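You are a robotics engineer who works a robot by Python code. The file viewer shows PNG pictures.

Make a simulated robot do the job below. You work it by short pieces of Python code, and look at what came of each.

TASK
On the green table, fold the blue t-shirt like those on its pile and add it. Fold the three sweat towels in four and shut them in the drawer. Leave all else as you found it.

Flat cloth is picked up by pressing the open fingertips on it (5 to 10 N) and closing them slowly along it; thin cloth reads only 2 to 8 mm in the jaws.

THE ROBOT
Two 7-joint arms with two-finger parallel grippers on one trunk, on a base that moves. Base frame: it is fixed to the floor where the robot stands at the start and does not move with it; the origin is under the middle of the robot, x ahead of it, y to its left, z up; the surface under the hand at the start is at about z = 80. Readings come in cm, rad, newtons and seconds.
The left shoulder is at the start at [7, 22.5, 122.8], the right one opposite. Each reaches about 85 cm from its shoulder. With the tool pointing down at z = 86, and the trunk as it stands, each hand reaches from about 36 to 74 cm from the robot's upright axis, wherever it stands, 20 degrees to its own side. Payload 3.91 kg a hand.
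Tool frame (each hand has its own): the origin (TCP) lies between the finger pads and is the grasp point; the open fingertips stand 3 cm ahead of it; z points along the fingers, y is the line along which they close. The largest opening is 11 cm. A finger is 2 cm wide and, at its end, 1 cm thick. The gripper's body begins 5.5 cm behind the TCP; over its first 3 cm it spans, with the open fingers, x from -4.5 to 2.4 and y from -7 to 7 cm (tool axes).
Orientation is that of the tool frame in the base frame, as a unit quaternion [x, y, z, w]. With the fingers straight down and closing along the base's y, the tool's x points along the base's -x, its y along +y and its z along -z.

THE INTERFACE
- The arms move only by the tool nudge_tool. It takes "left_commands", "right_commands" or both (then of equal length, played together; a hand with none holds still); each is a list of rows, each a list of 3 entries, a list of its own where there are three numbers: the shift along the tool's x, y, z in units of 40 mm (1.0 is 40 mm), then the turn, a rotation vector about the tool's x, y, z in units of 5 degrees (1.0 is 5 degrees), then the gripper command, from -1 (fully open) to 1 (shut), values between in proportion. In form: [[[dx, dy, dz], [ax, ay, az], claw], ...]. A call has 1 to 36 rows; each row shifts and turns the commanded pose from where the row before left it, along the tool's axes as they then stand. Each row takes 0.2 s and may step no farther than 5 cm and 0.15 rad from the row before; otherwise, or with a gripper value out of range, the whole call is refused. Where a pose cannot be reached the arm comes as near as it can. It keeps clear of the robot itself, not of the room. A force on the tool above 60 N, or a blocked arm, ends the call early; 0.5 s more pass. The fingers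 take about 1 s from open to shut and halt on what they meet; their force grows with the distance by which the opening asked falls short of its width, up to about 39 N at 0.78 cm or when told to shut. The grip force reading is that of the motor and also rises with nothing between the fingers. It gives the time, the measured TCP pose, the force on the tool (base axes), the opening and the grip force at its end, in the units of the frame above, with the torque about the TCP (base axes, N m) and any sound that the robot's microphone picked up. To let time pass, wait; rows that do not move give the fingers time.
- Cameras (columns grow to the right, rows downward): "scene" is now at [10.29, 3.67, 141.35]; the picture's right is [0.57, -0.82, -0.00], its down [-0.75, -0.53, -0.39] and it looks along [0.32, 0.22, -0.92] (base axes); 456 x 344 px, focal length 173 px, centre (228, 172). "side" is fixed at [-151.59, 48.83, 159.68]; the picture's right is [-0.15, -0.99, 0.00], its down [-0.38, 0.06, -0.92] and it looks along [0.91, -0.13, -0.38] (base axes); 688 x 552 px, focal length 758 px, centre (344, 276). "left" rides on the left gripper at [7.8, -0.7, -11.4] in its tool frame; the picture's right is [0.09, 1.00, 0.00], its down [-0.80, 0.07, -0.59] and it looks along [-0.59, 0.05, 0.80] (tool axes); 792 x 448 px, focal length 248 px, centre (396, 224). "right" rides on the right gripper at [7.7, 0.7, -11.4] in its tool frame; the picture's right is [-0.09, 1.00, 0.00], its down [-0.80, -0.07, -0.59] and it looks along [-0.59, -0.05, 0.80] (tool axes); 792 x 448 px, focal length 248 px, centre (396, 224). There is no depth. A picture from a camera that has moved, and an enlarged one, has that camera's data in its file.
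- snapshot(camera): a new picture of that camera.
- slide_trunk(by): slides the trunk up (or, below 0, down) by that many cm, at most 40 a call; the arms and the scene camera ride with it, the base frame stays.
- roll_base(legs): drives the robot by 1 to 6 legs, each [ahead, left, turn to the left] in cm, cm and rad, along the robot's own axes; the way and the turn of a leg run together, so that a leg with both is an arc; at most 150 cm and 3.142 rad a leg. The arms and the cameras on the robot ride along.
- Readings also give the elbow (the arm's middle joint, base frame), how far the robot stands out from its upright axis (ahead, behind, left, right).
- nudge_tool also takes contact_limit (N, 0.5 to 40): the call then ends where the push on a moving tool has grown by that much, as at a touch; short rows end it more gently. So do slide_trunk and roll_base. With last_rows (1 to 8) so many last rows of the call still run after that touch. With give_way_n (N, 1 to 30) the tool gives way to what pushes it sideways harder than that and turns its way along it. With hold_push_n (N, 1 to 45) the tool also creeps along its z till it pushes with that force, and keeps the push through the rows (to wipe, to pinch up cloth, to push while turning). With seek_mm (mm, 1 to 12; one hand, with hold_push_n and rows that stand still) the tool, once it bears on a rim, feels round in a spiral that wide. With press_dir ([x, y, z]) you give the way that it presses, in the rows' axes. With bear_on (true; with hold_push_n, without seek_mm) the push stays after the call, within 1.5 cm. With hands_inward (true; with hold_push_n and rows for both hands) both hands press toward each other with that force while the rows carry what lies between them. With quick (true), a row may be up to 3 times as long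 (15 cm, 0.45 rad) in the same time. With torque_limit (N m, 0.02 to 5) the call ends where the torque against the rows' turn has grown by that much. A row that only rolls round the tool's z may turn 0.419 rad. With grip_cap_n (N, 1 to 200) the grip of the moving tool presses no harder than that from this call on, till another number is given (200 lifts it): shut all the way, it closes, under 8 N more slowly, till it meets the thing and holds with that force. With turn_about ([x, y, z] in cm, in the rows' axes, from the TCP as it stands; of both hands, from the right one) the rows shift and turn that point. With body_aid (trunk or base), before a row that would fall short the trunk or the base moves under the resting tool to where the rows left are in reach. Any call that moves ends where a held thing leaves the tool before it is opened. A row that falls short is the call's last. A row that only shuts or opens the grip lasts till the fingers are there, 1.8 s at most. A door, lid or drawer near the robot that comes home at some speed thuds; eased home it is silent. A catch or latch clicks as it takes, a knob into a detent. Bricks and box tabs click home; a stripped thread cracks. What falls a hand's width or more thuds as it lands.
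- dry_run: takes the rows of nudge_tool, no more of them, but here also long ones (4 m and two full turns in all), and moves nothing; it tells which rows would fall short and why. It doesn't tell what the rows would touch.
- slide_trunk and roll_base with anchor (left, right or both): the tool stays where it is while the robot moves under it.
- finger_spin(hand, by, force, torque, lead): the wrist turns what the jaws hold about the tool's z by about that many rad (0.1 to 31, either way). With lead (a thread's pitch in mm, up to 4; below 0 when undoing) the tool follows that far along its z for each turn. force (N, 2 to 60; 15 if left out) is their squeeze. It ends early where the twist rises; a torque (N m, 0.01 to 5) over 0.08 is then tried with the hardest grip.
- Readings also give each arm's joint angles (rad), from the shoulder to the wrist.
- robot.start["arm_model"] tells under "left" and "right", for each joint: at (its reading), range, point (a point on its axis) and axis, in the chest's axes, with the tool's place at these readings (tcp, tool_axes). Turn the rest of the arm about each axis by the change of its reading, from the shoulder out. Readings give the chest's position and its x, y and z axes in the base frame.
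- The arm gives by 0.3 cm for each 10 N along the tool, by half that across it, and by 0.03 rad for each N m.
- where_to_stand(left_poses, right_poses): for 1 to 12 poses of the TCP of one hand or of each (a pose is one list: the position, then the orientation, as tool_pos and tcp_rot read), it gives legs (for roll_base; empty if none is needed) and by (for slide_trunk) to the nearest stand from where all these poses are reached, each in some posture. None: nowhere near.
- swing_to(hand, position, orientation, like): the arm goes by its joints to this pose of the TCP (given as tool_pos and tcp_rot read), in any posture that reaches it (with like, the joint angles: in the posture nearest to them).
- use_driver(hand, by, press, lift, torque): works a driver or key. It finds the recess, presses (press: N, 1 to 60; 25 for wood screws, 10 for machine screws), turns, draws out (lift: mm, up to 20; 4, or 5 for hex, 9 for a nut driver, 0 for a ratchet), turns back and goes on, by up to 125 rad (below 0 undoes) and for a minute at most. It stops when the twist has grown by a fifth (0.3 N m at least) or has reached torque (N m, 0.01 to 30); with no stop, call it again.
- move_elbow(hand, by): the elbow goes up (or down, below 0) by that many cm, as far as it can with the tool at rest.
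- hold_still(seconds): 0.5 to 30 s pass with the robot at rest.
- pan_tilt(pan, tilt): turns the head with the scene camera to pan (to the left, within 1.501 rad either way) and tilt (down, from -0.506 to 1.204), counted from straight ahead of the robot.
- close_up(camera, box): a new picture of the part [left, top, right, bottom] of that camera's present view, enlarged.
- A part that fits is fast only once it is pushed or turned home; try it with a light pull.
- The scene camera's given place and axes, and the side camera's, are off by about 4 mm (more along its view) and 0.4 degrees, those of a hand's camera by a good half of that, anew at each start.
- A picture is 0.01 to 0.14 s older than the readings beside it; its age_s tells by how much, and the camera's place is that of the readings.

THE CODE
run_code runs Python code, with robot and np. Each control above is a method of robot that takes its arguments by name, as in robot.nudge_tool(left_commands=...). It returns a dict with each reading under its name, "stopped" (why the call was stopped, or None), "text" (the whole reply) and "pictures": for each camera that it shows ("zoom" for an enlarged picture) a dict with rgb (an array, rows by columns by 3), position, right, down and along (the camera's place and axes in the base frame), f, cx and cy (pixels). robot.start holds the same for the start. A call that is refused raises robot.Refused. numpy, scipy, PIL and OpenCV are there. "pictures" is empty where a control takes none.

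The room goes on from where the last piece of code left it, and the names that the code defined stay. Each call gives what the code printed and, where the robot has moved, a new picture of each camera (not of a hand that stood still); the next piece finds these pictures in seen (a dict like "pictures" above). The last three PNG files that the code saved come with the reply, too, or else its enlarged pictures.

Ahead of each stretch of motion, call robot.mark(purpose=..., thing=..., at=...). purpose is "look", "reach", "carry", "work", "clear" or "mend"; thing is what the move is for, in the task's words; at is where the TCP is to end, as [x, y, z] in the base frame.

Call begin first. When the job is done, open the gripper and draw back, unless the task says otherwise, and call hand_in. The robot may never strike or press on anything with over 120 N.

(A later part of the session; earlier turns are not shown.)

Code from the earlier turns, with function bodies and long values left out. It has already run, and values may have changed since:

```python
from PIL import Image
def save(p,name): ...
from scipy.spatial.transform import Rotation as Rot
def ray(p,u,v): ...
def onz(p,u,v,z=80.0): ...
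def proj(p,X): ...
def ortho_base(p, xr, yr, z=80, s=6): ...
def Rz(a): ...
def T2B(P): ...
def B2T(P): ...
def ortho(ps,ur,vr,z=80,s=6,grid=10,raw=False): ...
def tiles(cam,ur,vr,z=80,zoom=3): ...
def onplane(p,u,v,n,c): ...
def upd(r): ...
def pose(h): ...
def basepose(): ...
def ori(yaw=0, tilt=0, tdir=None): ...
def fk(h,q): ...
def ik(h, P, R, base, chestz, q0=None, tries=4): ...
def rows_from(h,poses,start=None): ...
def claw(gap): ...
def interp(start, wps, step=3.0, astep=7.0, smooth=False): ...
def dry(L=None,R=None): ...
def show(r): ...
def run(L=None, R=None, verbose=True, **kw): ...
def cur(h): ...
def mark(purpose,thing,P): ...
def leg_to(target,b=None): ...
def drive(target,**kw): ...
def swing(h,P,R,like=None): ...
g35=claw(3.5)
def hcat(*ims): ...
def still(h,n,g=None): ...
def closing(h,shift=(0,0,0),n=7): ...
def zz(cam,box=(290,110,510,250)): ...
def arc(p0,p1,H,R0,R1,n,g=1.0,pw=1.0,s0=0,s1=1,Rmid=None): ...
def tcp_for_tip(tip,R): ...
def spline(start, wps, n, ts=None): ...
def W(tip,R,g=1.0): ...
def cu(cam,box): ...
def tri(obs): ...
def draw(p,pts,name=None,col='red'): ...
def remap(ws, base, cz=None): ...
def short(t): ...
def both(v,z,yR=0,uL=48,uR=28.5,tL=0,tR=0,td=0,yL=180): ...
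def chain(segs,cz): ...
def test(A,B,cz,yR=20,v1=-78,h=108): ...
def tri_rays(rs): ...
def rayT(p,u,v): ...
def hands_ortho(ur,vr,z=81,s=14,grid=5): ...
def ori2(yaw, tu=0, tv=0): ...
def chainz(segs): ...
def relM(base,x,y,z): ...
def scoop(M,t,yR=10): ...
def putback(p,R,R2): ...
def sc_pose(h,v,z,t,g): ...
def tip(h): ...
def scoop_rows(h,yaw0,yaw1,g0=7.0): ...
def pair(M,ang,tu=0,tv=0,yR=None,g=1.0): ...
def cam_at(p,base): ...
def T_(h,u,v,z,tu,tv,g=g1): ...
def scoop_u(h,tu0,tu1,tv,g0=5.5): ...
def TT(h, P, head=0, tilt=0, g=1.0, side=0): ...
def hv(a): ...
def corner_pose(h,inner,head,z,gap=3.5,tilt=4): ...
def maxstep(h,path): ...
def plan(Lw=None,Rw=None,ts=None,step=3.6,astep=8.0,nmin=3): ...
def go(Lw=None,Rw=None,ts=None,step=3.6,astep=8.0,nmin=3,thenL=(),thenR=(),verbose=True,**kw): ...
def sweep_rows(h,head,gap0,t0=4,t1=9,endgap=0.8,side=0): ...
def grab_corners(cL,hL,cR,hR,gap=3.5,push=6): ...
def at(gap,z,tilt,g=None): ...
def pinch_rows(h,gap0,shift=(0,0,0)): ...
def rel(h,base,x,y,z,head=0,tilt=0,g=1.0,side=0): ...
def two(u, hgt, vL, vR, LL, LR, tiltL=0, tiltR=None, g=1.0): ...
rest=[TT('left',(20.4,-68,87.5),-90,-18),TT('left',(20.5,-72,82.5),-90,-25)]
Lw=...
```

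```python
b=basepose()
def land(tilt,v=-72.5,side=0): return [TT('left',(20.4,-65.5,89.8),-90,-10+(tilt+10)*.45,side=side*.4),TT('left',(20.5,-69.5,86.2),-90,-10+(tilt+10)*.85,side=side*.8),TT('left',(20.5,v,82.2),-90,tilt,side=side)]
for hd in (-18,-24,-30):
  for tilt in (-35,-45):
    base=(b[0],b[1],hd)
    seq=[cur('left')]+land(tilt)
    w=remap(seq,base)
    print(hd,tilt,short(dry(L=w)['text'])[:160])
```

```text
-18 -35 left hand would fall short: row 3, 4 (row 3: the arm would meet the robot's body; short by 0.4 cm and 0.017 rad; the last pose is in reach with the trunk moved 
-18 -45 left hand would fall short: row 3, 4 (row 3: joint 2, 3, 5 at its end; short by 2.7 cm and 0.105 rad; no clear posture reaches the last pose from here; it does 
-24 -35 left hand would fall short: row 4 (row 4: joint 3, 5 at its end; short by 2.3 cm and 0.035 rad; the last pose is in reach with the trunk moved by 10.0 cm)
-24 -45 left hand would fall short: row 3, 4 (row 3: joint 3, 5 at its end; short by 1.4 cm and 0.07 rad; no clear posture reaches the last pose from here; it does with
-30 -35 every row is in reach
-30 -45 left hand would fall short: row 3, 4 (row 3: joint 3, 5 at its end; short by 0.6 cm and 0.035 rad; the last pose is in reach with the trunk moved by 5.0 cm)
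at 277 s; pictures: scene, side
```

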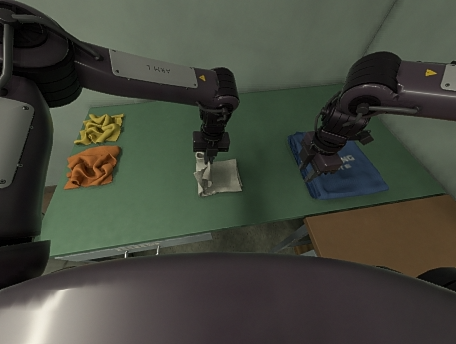

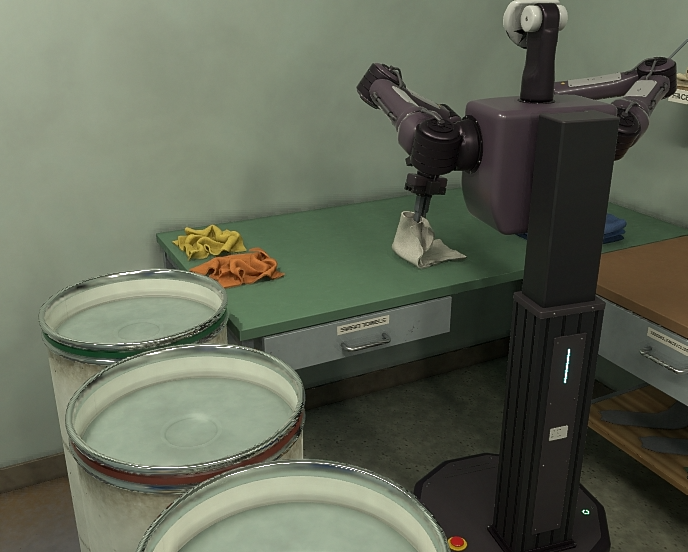

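```python
for base in [(-23,-61,-25),(-23,-61,-30),(-23,-61,-35),(-29,-61,-35)]:
  for cz in (122.8,128):
    tilt=-45
    seq=[cur('left')]+land(tilt)
    w=remap(seq,base,cz)
    print(base,cz,tilt,short(dry(L=w)['text'])[:120])
```

```text
(-23, -61, -25) 122.8 -45 left hand would fall short: row 4 (row 4: the arm would meet the robot's body; short by 5.1 cm and 0.087 rad; the last p
(-23, -61, -25) 128 -45 left hand would fall short: row 4 (row 4: joint 3, 5 at its end; short by 5.4 cm and 0.105 rad; the last pose is in reac
(-23, -61, -30) 122.8 -45 left hand would fall short: row 4 (row 4: joint 3, 5 at its end; short by 3.4 cm and 0.07 rad; the last pose is in reach
(-23, -61, -30) 128 -45 left hand would fall short: row 4 (row 4: joint 3, 5 at its end; short by 4.0 cm and 0.087 rad; the last pose is in reac
(-23, -61, -35) 122.8 -45 left hand would fall short: row 4 (row 4: joint 3, 5 at its end; short by 1.9 cm and 0.035 rad; the last pose is in reac
(-23, -61, -35) 128 -45 left hand would fall short: row 4 (row 4: joint 3, 5 at its end; short by 2.5 cm and 0.052 rad; the last pose is in reac
(-29, -61, -35) 122.8 -45 left hand would fall short: row 4 (row 4: joint 3, 5 at its end; short by 5.0 cm and 0.105 rad; the last pose is in reac
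(-29, -61, -35) 128 -45 left hand would fall short: row 4 (row 4: joint 3, 5 at its end; short by 5.0 cm and 0.105 rad)
at 277 s; pictures: scene, side
```

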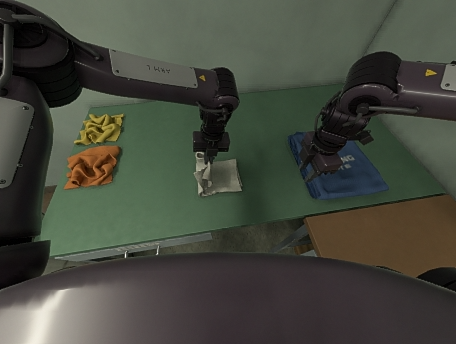

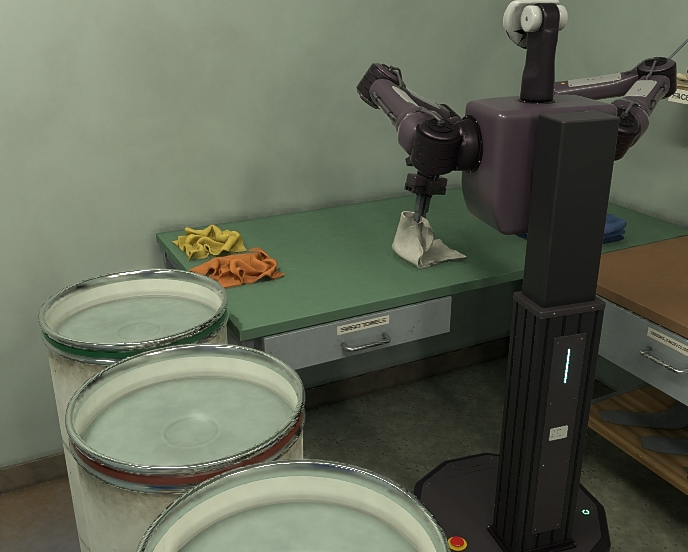

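```python
mark('work','white sweat towel',(20.5,-73.5,85))
r=drive((b[0],b[1]+0.3,-30),anchor='left')
def land(tilt,v=-72.5,yaw=0,z=83): return [TT('left',(20.4,-65.8,89.8),-90+yaw*.5,-10+(tilt+10)*.45),TT('left',(20.5,-69.8,86.4),-90+yaw,-10+(tilt+10)*.85),TT('left',(20.5,v,z),-90+yaw,tilt)]
for tilt,yaw in [(-35,0),(-35,15),(-40,15),(-35,25),(-45,25)]:
    Lp,_=plan(land(tilt,-72,yaw,82),None,step=2.2); print(tilt,yaw,len(Lp),short(dry(L=Lp)['text'])[:120])
```

```text
t=280.5 stopped=None base=[-29.05 -61.1  -30.16] chest=122.8
 left p=[ 20.32 -62.47  94.05] yaw=180 z=[-0.    0.18 -0.98] F=[-0.5   0.38  0.3 ] gap=0.68 gf=28.0 q=[ 2.    0.69 -2.22  1.89 -1.3   0.21  0.05] elb=[ 16.14 -40.58 132.1 ]
 right p=[  -6.1  -101.64  100.03] yaw=69 z=[-0.01 -0.   -1.  ] F=[0.48 0.47 0.5 ] gap=3.45 gf=0.0 q=[ 2.16  0.96 -2.13  2.14 -1.35  0.24  0.96] elb=[ -32.74 -112.58  132.38]
-35 0 7 every row is in reach
-35 15 7 left hand would fall short: row 7 (row 7: joint 3, 5 at its end; short by 1.9 cm and 0.035 rad; the last pose is in reac
-40 15 7 left hand would fall short: row 5, 6, 7 (row 5: joint 3, 5 at its end; short by 0.6 cm and 0.017 rad; the last pose is i
-35 25 7 left hand would fall short: row 6, 7 (row 6: joint 3, 5 at its end; short by 0.5 cm and 0.017 rad; the last pose is in r
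-45 25 8 left hand would fall short: row 5, 6, 7, 8 (row 5: joint 3, 5 at its end; short by 1.0 cm and 0.052 rad; the last pose i
at 281 s; pictures: scene, right, side
```

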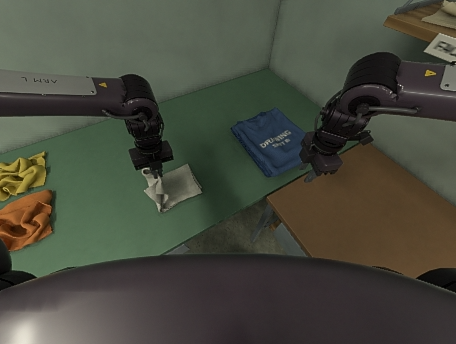

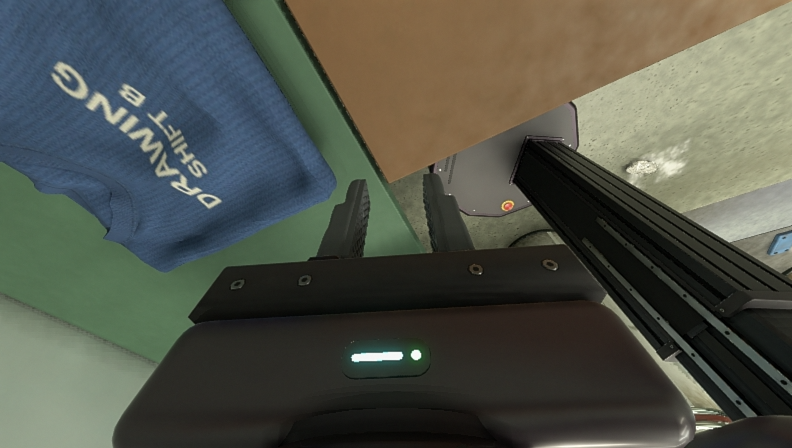

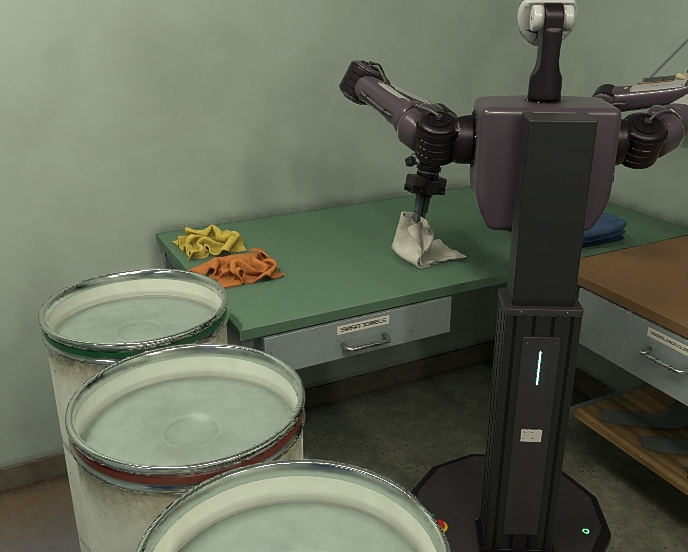

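```python
def roll(w,deg): return (w[0],w[1]*Rot.from_rotvec([0,0,np.radians(deg)]),w[2])
ws=land(-35,-71.6,0,83.2)
ws=[roll(w,-a) for w,a in zip(ws,(6,12,10))]
r=go(ws,None,step=2.4)
pl=robot.snapshot(camera='left')['pictures']['left']
ps=tiles('scene',(8,32),(-80,-52),zoom=4)
hcat(ortho(pl,(5,35),(-82,-50),s=18,grid=5,z=80.7),ortho(ps,(5,35),(-82,-50),s=18,grid=5,z=80.7)).save('a.png')
save(cu('side',(390,215,490,290)),'b.png')
```

```text
t=283.4 stopped=None base=[-29.05 -61.1  -30.16] chest=122.7
 left p=[ 20.43 -73.13  85.66] yaw=-172 z=[ 0.    0.57 -0.82] F=[-0.09  0.35 -0.3 ] gap=0.43 gf=39.1 q=[ 1.67 -0.19 -2.54  1.01 -1.43  0.64  0.12] elb=[  9.87 -65.26 123.82]
 right p=[  -6.09 -101.72   99.95] yaw=69 z=[-0.01 -0.   -1.  ] F=[ 0.19 -0.06  0.2 ] gap=3.45 gf=0.1 q=[ 2.16  0.96 -2.13  2.15 -1.35  0.24  0.96] elb=[ -32.74 -112.58  132.38]
  >left joints allow a turn about the tool's z of: [2.967, -2.793]
at 283 s; pictures: scene, left, side, a.png, b.png
```

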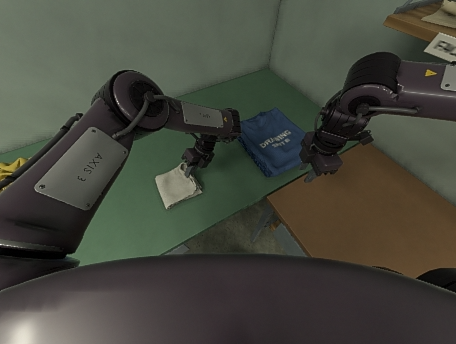

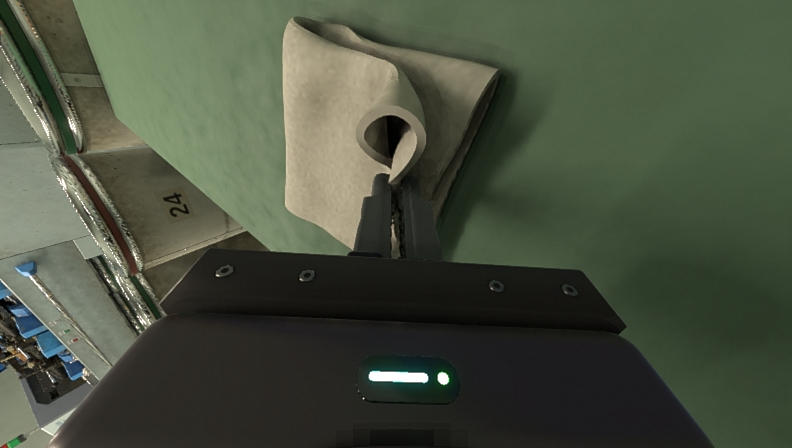

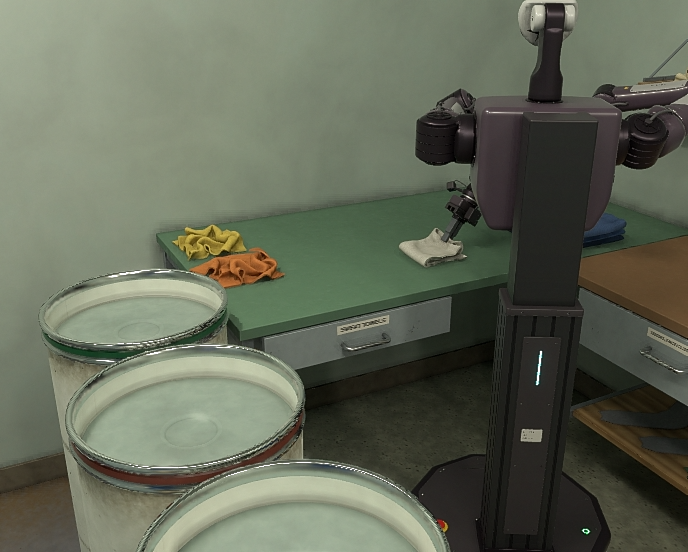

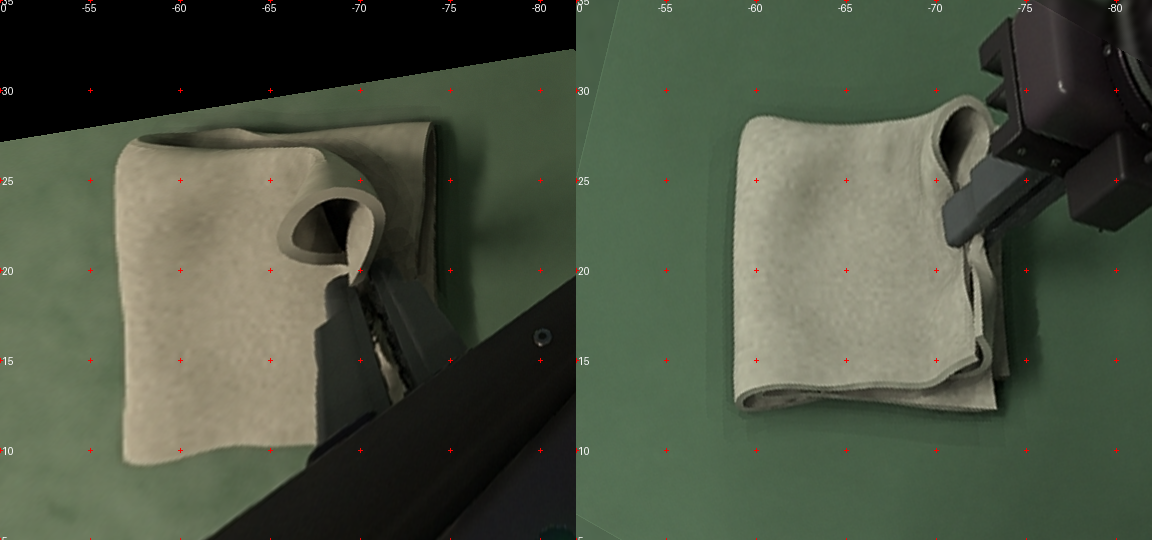

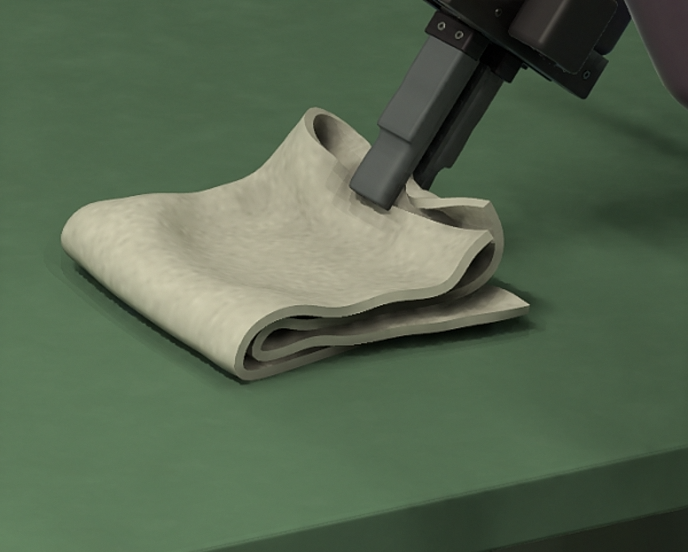

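```python
mark('clear','white sweat towel',(18,-76,92))
Lp=interp(cur('left'),[roll(TT('left',(20.4,-71.2,82.1),-90,-35),-3)+(2,)])
for gp,dv,z in [(1.4,0,82.1),(2.4,-0.2,82.35),(3.3,-0.5,82.7),(3.5,-0.9,83.1),(3.5,-1.6,83.8)]:
    Lp.append(roll(TT('left',(20.4,-71.2+dv,z),-90,-34,claw(gp)),-3))
Lp+=spline(Lp[-1],[TT('left',(20,-73.5,86.5),-90,-26,g35),TT('left',(18,-70,92),-80,-10,g35)],6)
print(dry(L=Lp)['text'])
r=run(L=Lp)
pl=robot.snapshot(camera='left')['pictures']['left']
ps=tiles('scene',(8,32),(-80,-52),zoom=4)
hcat(ortho(pl,(5,35),(-82,-50),s=18,grid=5,z=81.3),ortho(ps,(5,35),(-82,-50),s=18,grid=5,z=81.3)).save('a.png')
save(cu('side',(390,215,490,290)),'b.png')
```

```text
every row is in reach
t=286.5 stopped=None base=[-29.05 -61.1  -30.16] chest=122.7
 left p=[ 18.26 -70.73  94.99] yaw=-170 z=[-0.03  0.18 -0.98] F=[-0.19  0.38  0.  ] gap=3.45 gf=0.0 q=[ 1.99  0.42 -2.19  1.74 -1.25  0.37  0.34] elb=[ 15.91 -48.61 133.25]
 right p=[  -5.97 -101.7    99.88] yaw=69 z=[-0.01 -0.   -1.  ] F=[0.25 0.13 0.5 ] gap=3.45 gf=0.0 q=[ 2.16  0.96 -2.13  2.14 -1.35  0.24  0.96] elb=[ -32.74 -112.58  132.38]
  >left joints allow a turn about the tool's z of: [3.491, -2.618]
at 287 s; pictures: scene, left, side, a.png, b.png
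```

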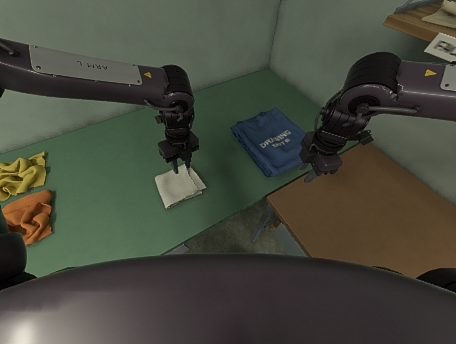

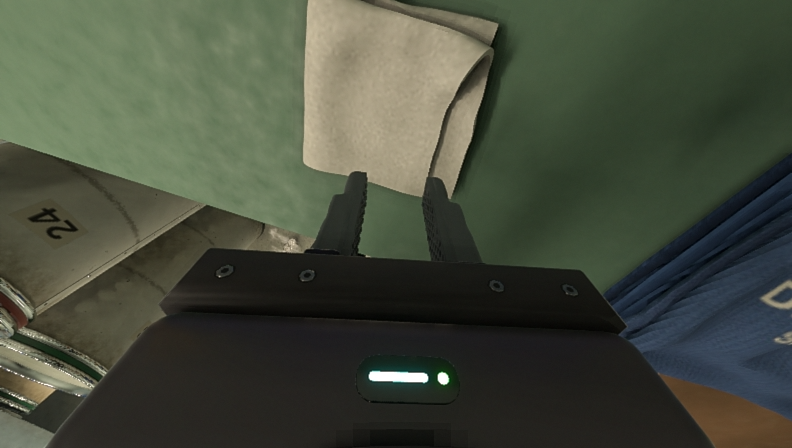

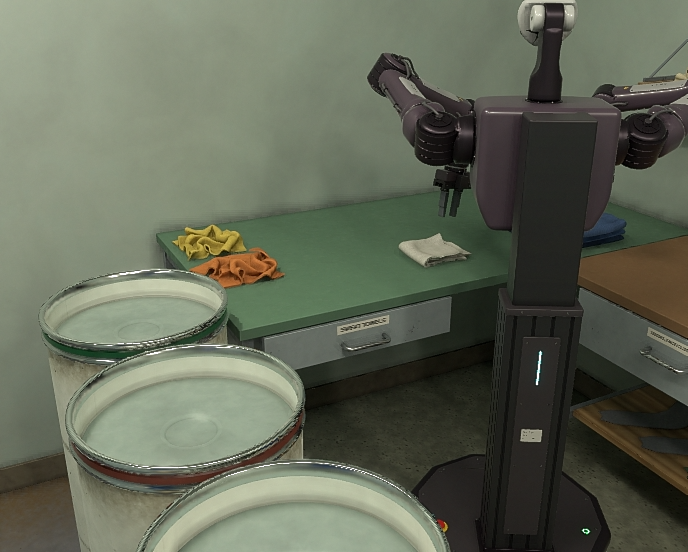

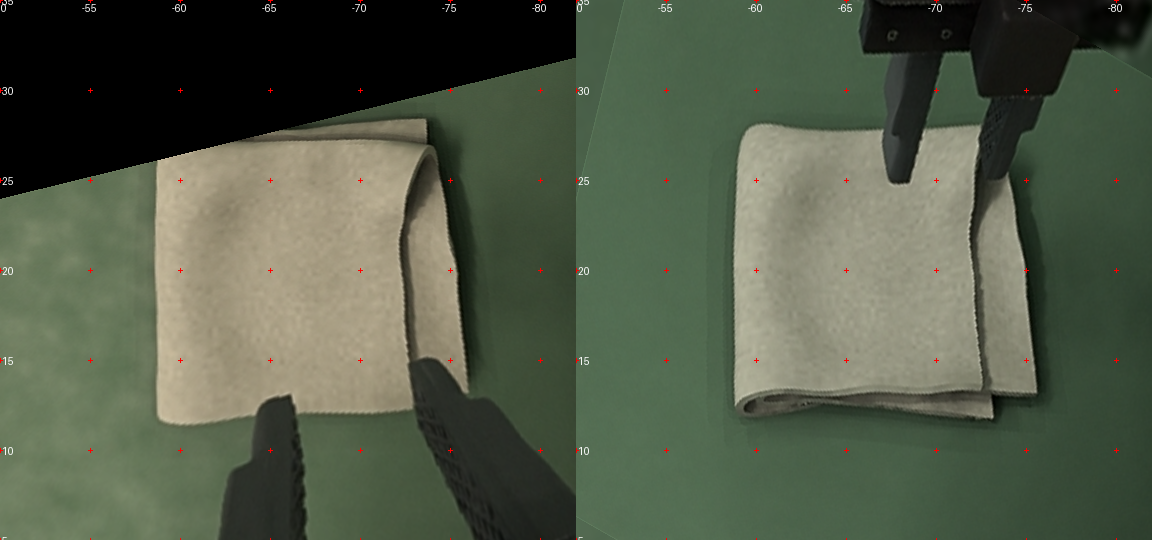

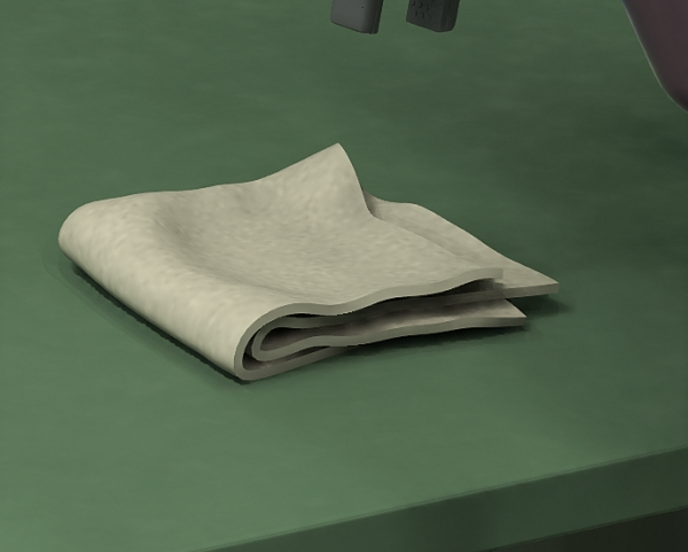

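```python
mark('reach','orange sweat towel',(23,-4.5,88))
r=drive((-25,-41,28))
ps=tiles('scene',(18,50),(-28,3),zoom=5)
pl=robot.snapshot(camera='left')['pictures']['left']
hcat(ortho(pl,(18,50),(-28,3),s=20,grid=5,z=80.4),ortho(ps,(18,50),(-28,3),s=20,grid=5,z=80.4)).save('a.png')
save(cu('side',(185,235,295,300)),'b.png')
```

```text
t=289.7 stopped=None base=[-25.34 -40.86  28.91] chest=122.7
 left p=[ 7.67 -5.03 95.01] yaw=-111 z=[-0.17  0.06 -0.98] F=[-0.19  0.06 -0.4 ] gap=3.45 gf=0.1 q=[ 1.99  0.42 -2.19  1.74 -1.25  0.37  0.34] elb=[-12.42   4.52 133.16]
 right p=[ 21.45 -42.18 100.05] yaw=128 z=[-0. -0. -1.] F=[ 0.03 -0.22  0.  ] gap=3.45 gf=0.1 q=[ 2.16  0.96 -2.13  2.14 -1.35  0.24  0.96] elb=[ 16.82 -70.04 132.3 ]
at 290 s; pictures: scene, right, left, side, a.png, b.png
```

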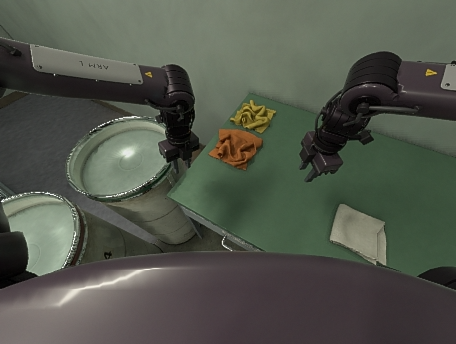

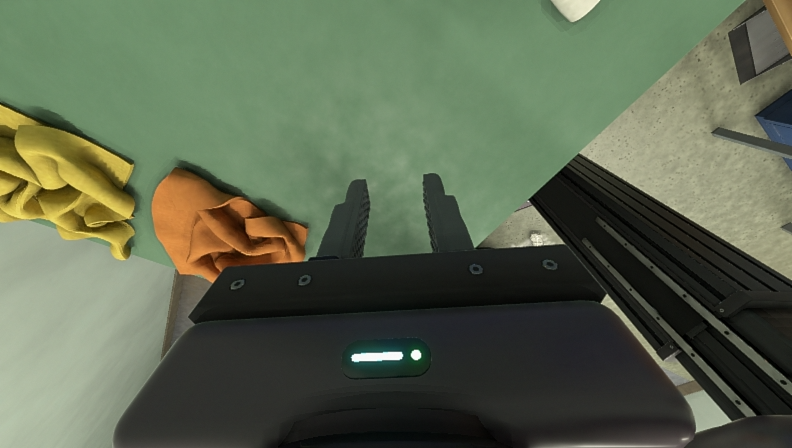

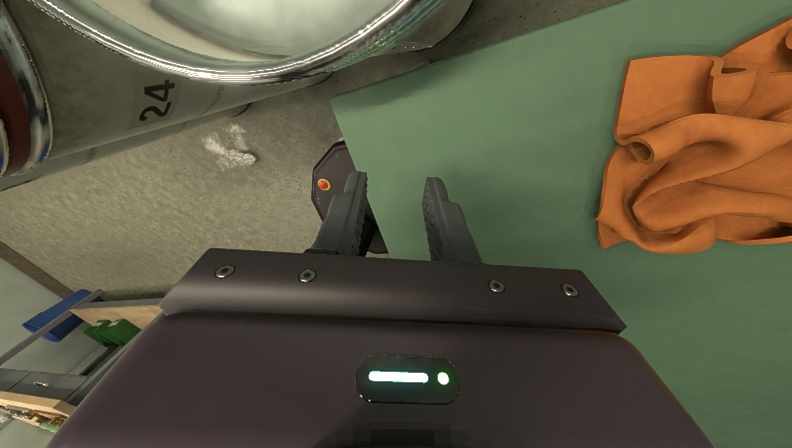

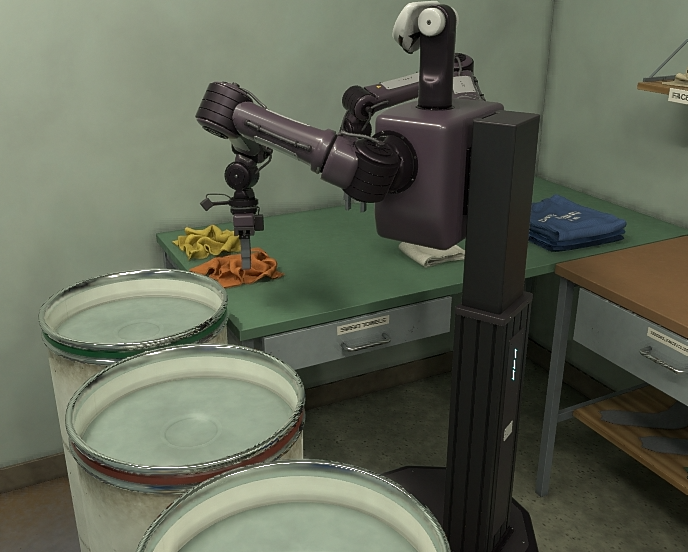

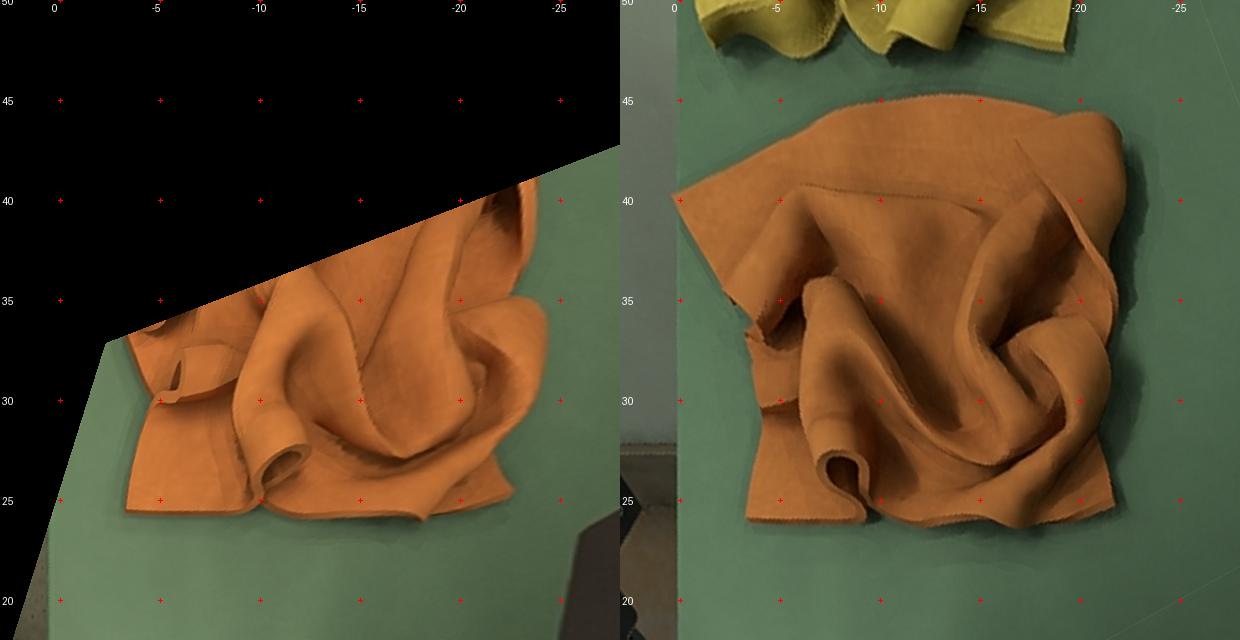

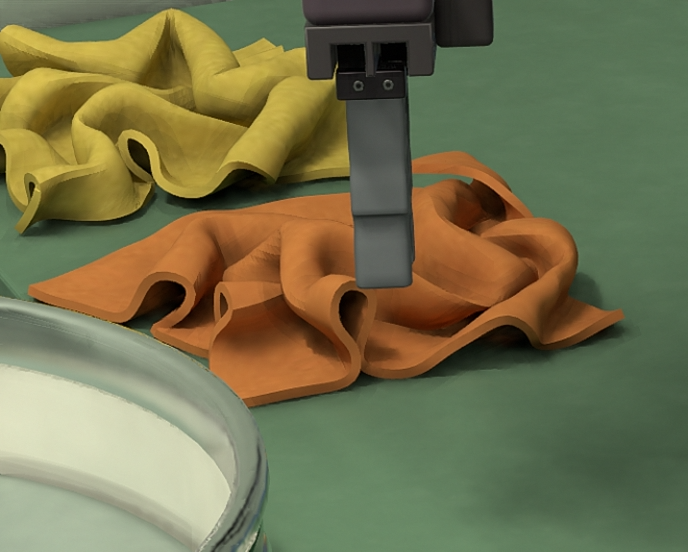

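```python
mark('reach','orange sweat towel',(25.2,-4.6,89))
Lw=[TT('left',(18,-5,90.5),-8,0,g35),TT('left',(25.2,-4.6,85.5),0,4,g35)]
Rw=[TT('right',(21.5,-29,92),20,2,g35),TT('right',(24.2,-21.2,86.5),8,4,g35)]
r=go(Lw,Rw,step=3.2)
hands_ortho((17,37),(-28,2),z=80.4,s=24).save('a.png')
hcat(zz('left',(280,60,520,210)),zz('right',(280,60,520,210))).save('c.png')
save(cu('side',(215,245,295,300)),'b.png')
```

```text
t=292.2 stopped=None base=[-25.34 -40.86  28.91] chest=122.7
 left p=[25.12 -4.75 88.43] yaw=-90 z=[ 0.07  0.   -1.  ] F=[-0.03 -0.09  0.  ] gap=3.45 gf=0.1 q=[ 1.69  0.09 -2.17  0.99 -1.05  0.37  0.48] elb=[ -3.99  -2.29 125.18]
 right p=[ 24.01 -21.18  89.38] yaw=98 z=[ 0.07  0.01 -1.  ] F=[ 0.22 -0.29  0.  ] gap=3.45 gf=0.0 q=[ 1.75  0.26 -2.06  1.47 -1.15  0.14  1.58] elb=[ 19.97 -48.45 126.82]
  >left joints allow a turn about the tool's z of: [3.665, -2.967]
  >right joints allow a turn about the tool's z of: [1.571, -4.887]
at 292 s; pictures: scene, right, left, side, a.png, c.png, b.png
```

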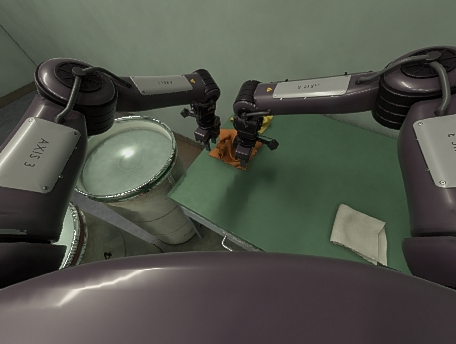

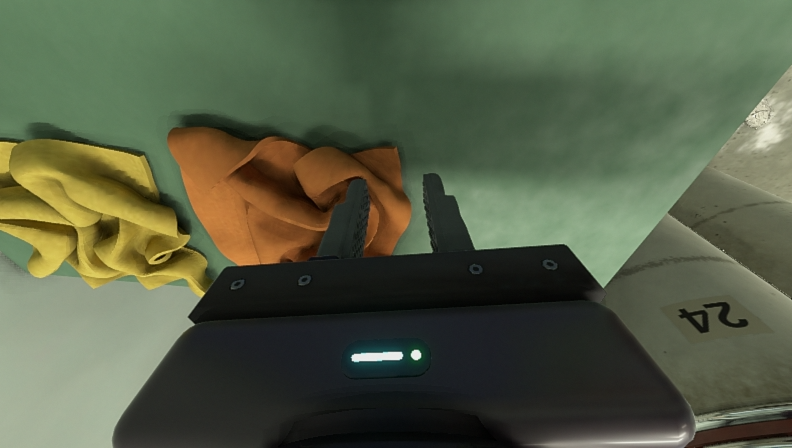

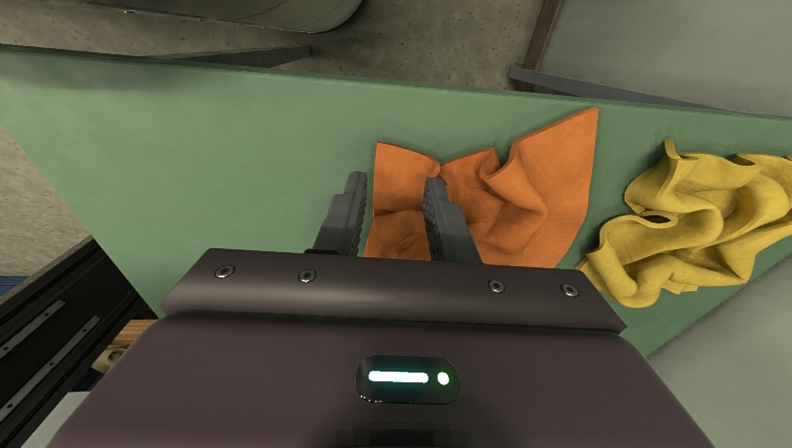

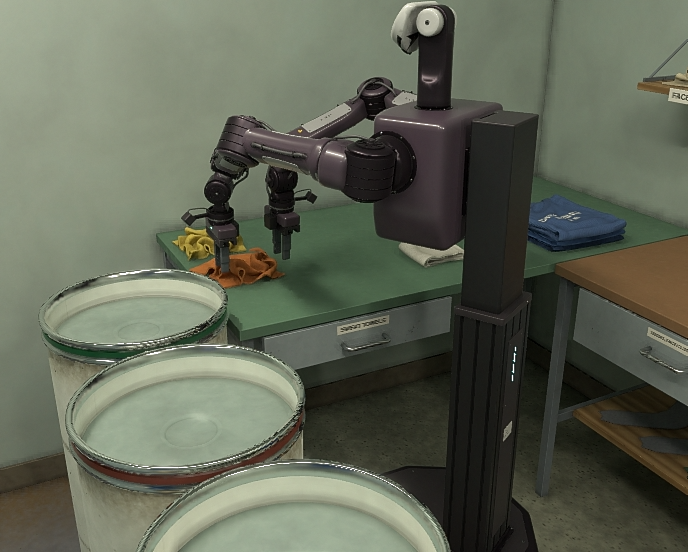

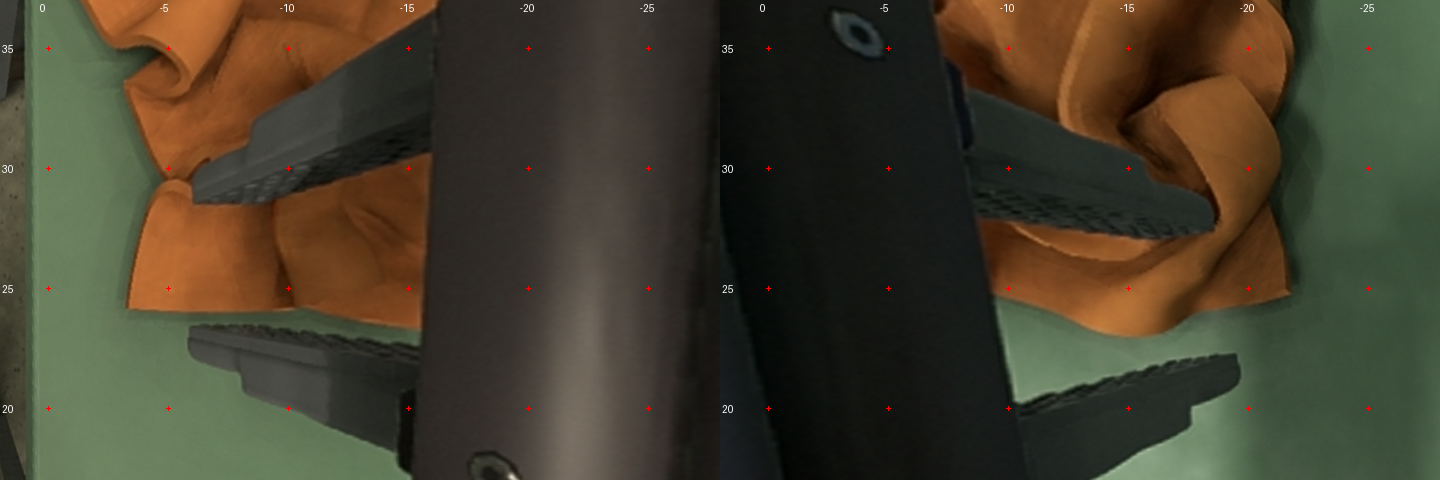

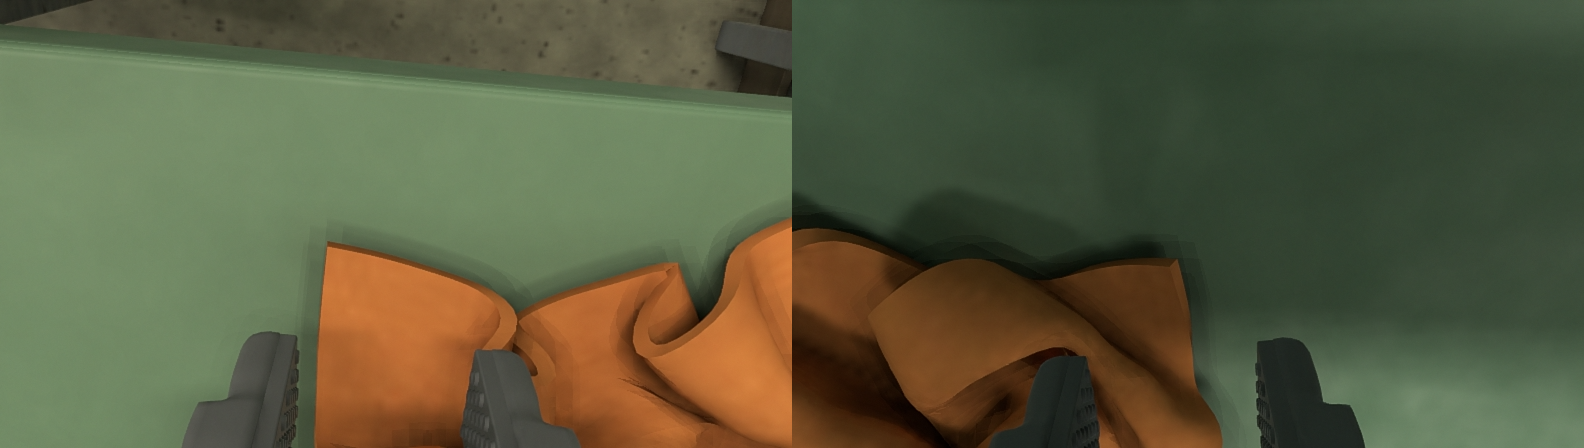

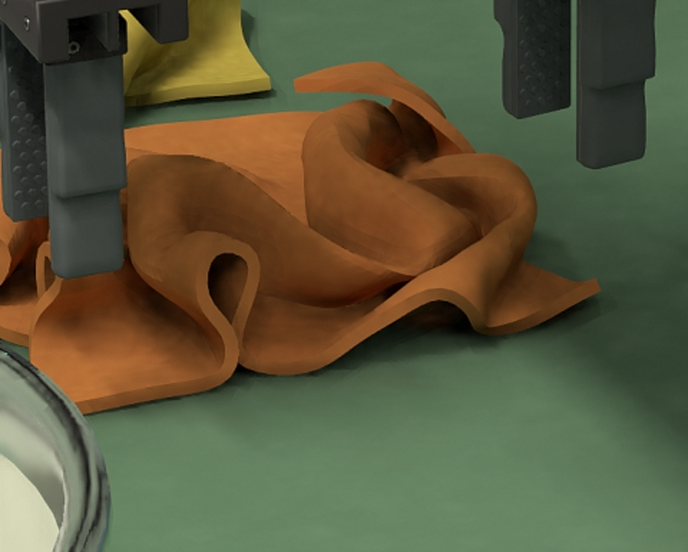

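```python
mark('reach','orange sweat towel',(25.2,-4.8,83.2))
gL,gR=3.2,2.8
Lp=interp(cur('left'),[corner_pose('left',(26.9,-4.8),0,80.7,gL,5)+(5,)])
Rp=interp(cur('right'),[corner_pose('right',(26.4,-21.6),6,83.0,gR,5)+(3,),corner_pose('right',(27.0,-21.0),6,80.7,gR,6)+(2,)])
run(L=Lp,R=Rp,verbose=False)
r=run(L=still('left',4),R=still('right',4),hold_push_n=6)
print(tip('left'),tip('right'))
hcat(zz('left'),zz('right')).save('c.png')
save(cu('side',(215,245,295,300)),'b.png')
```

```text
t=295.7 stopped=None base=[-25.34 -40.85  29.03] chest=122.7
 left p=[24.9  -4.63 83.17] yaw=-90 z=[ 0.09 -0.   -1.  ] F=[-0.28  0.1   8.2 ] gap=3.24 gf=0.0 q=[ 1.58  0.08 -2.18  0.93 -0.97  0.32  0.46] elb=[ -4.34  -2.34 121.51]
 right p=[ 25.25 -21.1   83.43] yaw=96 z=[ 0.11  0.02 -0.99] F=[0.03 0.73 3.4 ] gap=2.74 gf=0.0 q=[ 1.62  0.22 -2.1   1.35 -1.06  0.04  1.56] elb=[ 19.95 -47.13 123.4 ]
  >left joints allow a turn about the tool's z of: [3.665, -5.411]
  >right joints allow a turn about the tool's z of: [1.745, -4.887]
[25.17 -4.64 80.18] [ 25.57 -21.04  80.45]
at 296 s; pictures: scene, right, left, side, c.png, b.png
```

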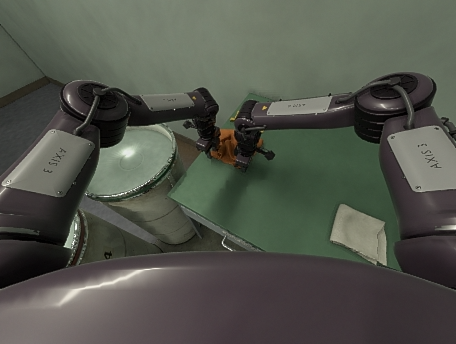

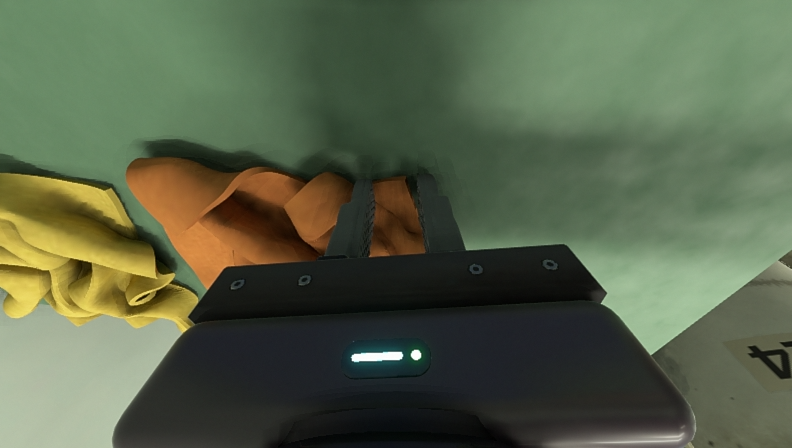

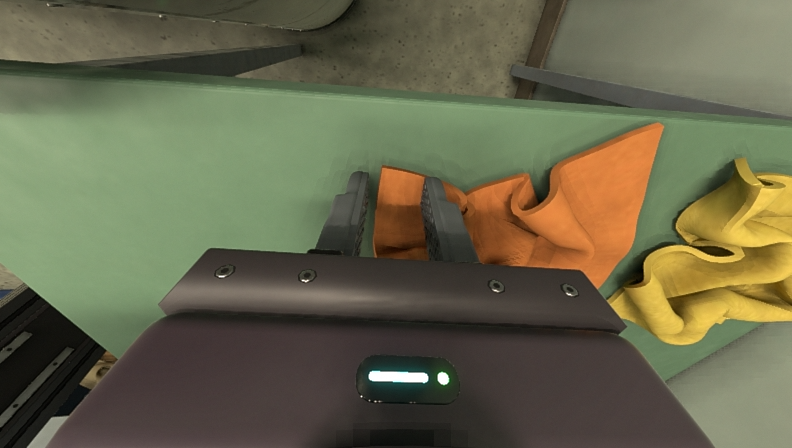

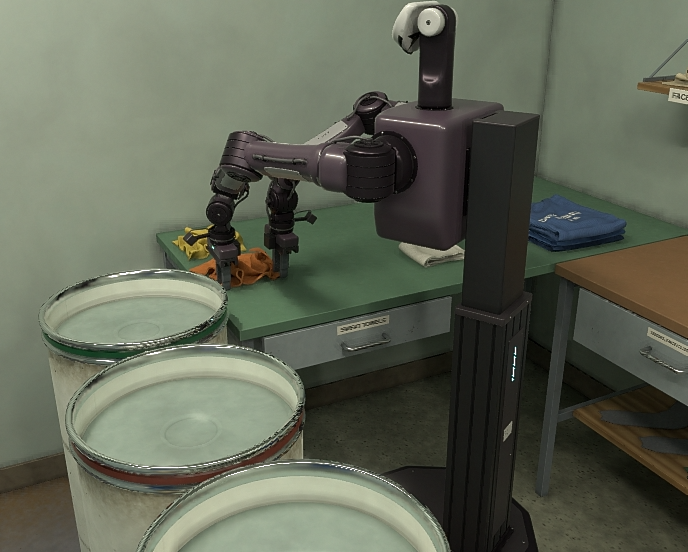

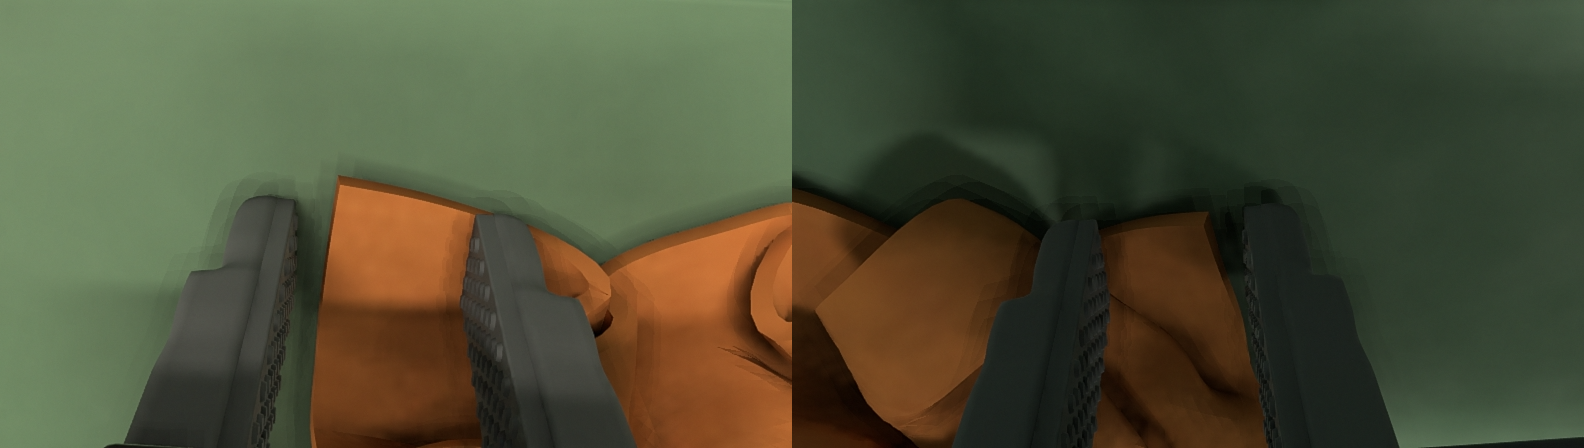

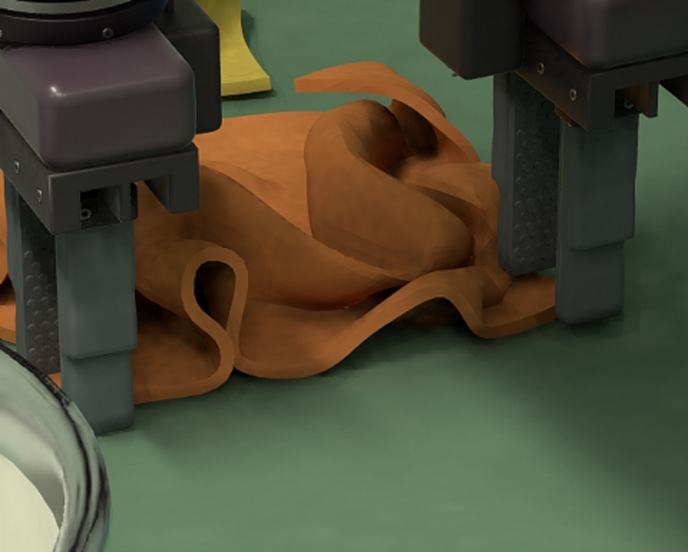

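```python
r=run(L=sweep_rows('left',0,3.2,5,10,0.5),R=[sweep_rows('right',6,2.8,9,15,0.5)[0]]+sweep_rows('right',6,2.8,10,15,0.5),hold_push_n=6)
print(tip('left'),tip('right'))
hcat(zz('left'),zz('right')).save('c.png')
save(cu('side',(215,245,295,300)),'b.png')
```

```text
t=297.5 stopped=None base=[-25.34 -40.86  28.91] chest=122.6
 left p=[25.97 -4.64 83.29] yaw=-90 z=[ 0.17 -0.   -0.99] F=[-1.49 -0.02  6.1 ] gap=0.33 gf=38.9 q=[ 1.57  0.12 -2.15  0.99 -0.91  0.23  0.48] elb=[ -5.02  -1.23 121.67]
 right p=[ 26.   -20.94  83.28] yaw=96 z=[ 0.26  0.02 -0.97] F=[-0.73 -0.28  4.3 ] gap=0.23 gf=39.0 q=[ 1.63  0.2  -2.13  1.41 -1.05 -0.13  1.63] elb=[ 19.93 -46.28 123.28]
  >left joints allow a turn about the tool's z of: [3.665, -5.061]
  >right joints allow a turn about the tool's z of: [1.571, -4.887]
[26.48 -4.64 80.33] [ 26.78 -20.87  80.38]
at 298 s; pictures: scene, right, left, side, c.png, b.png
```

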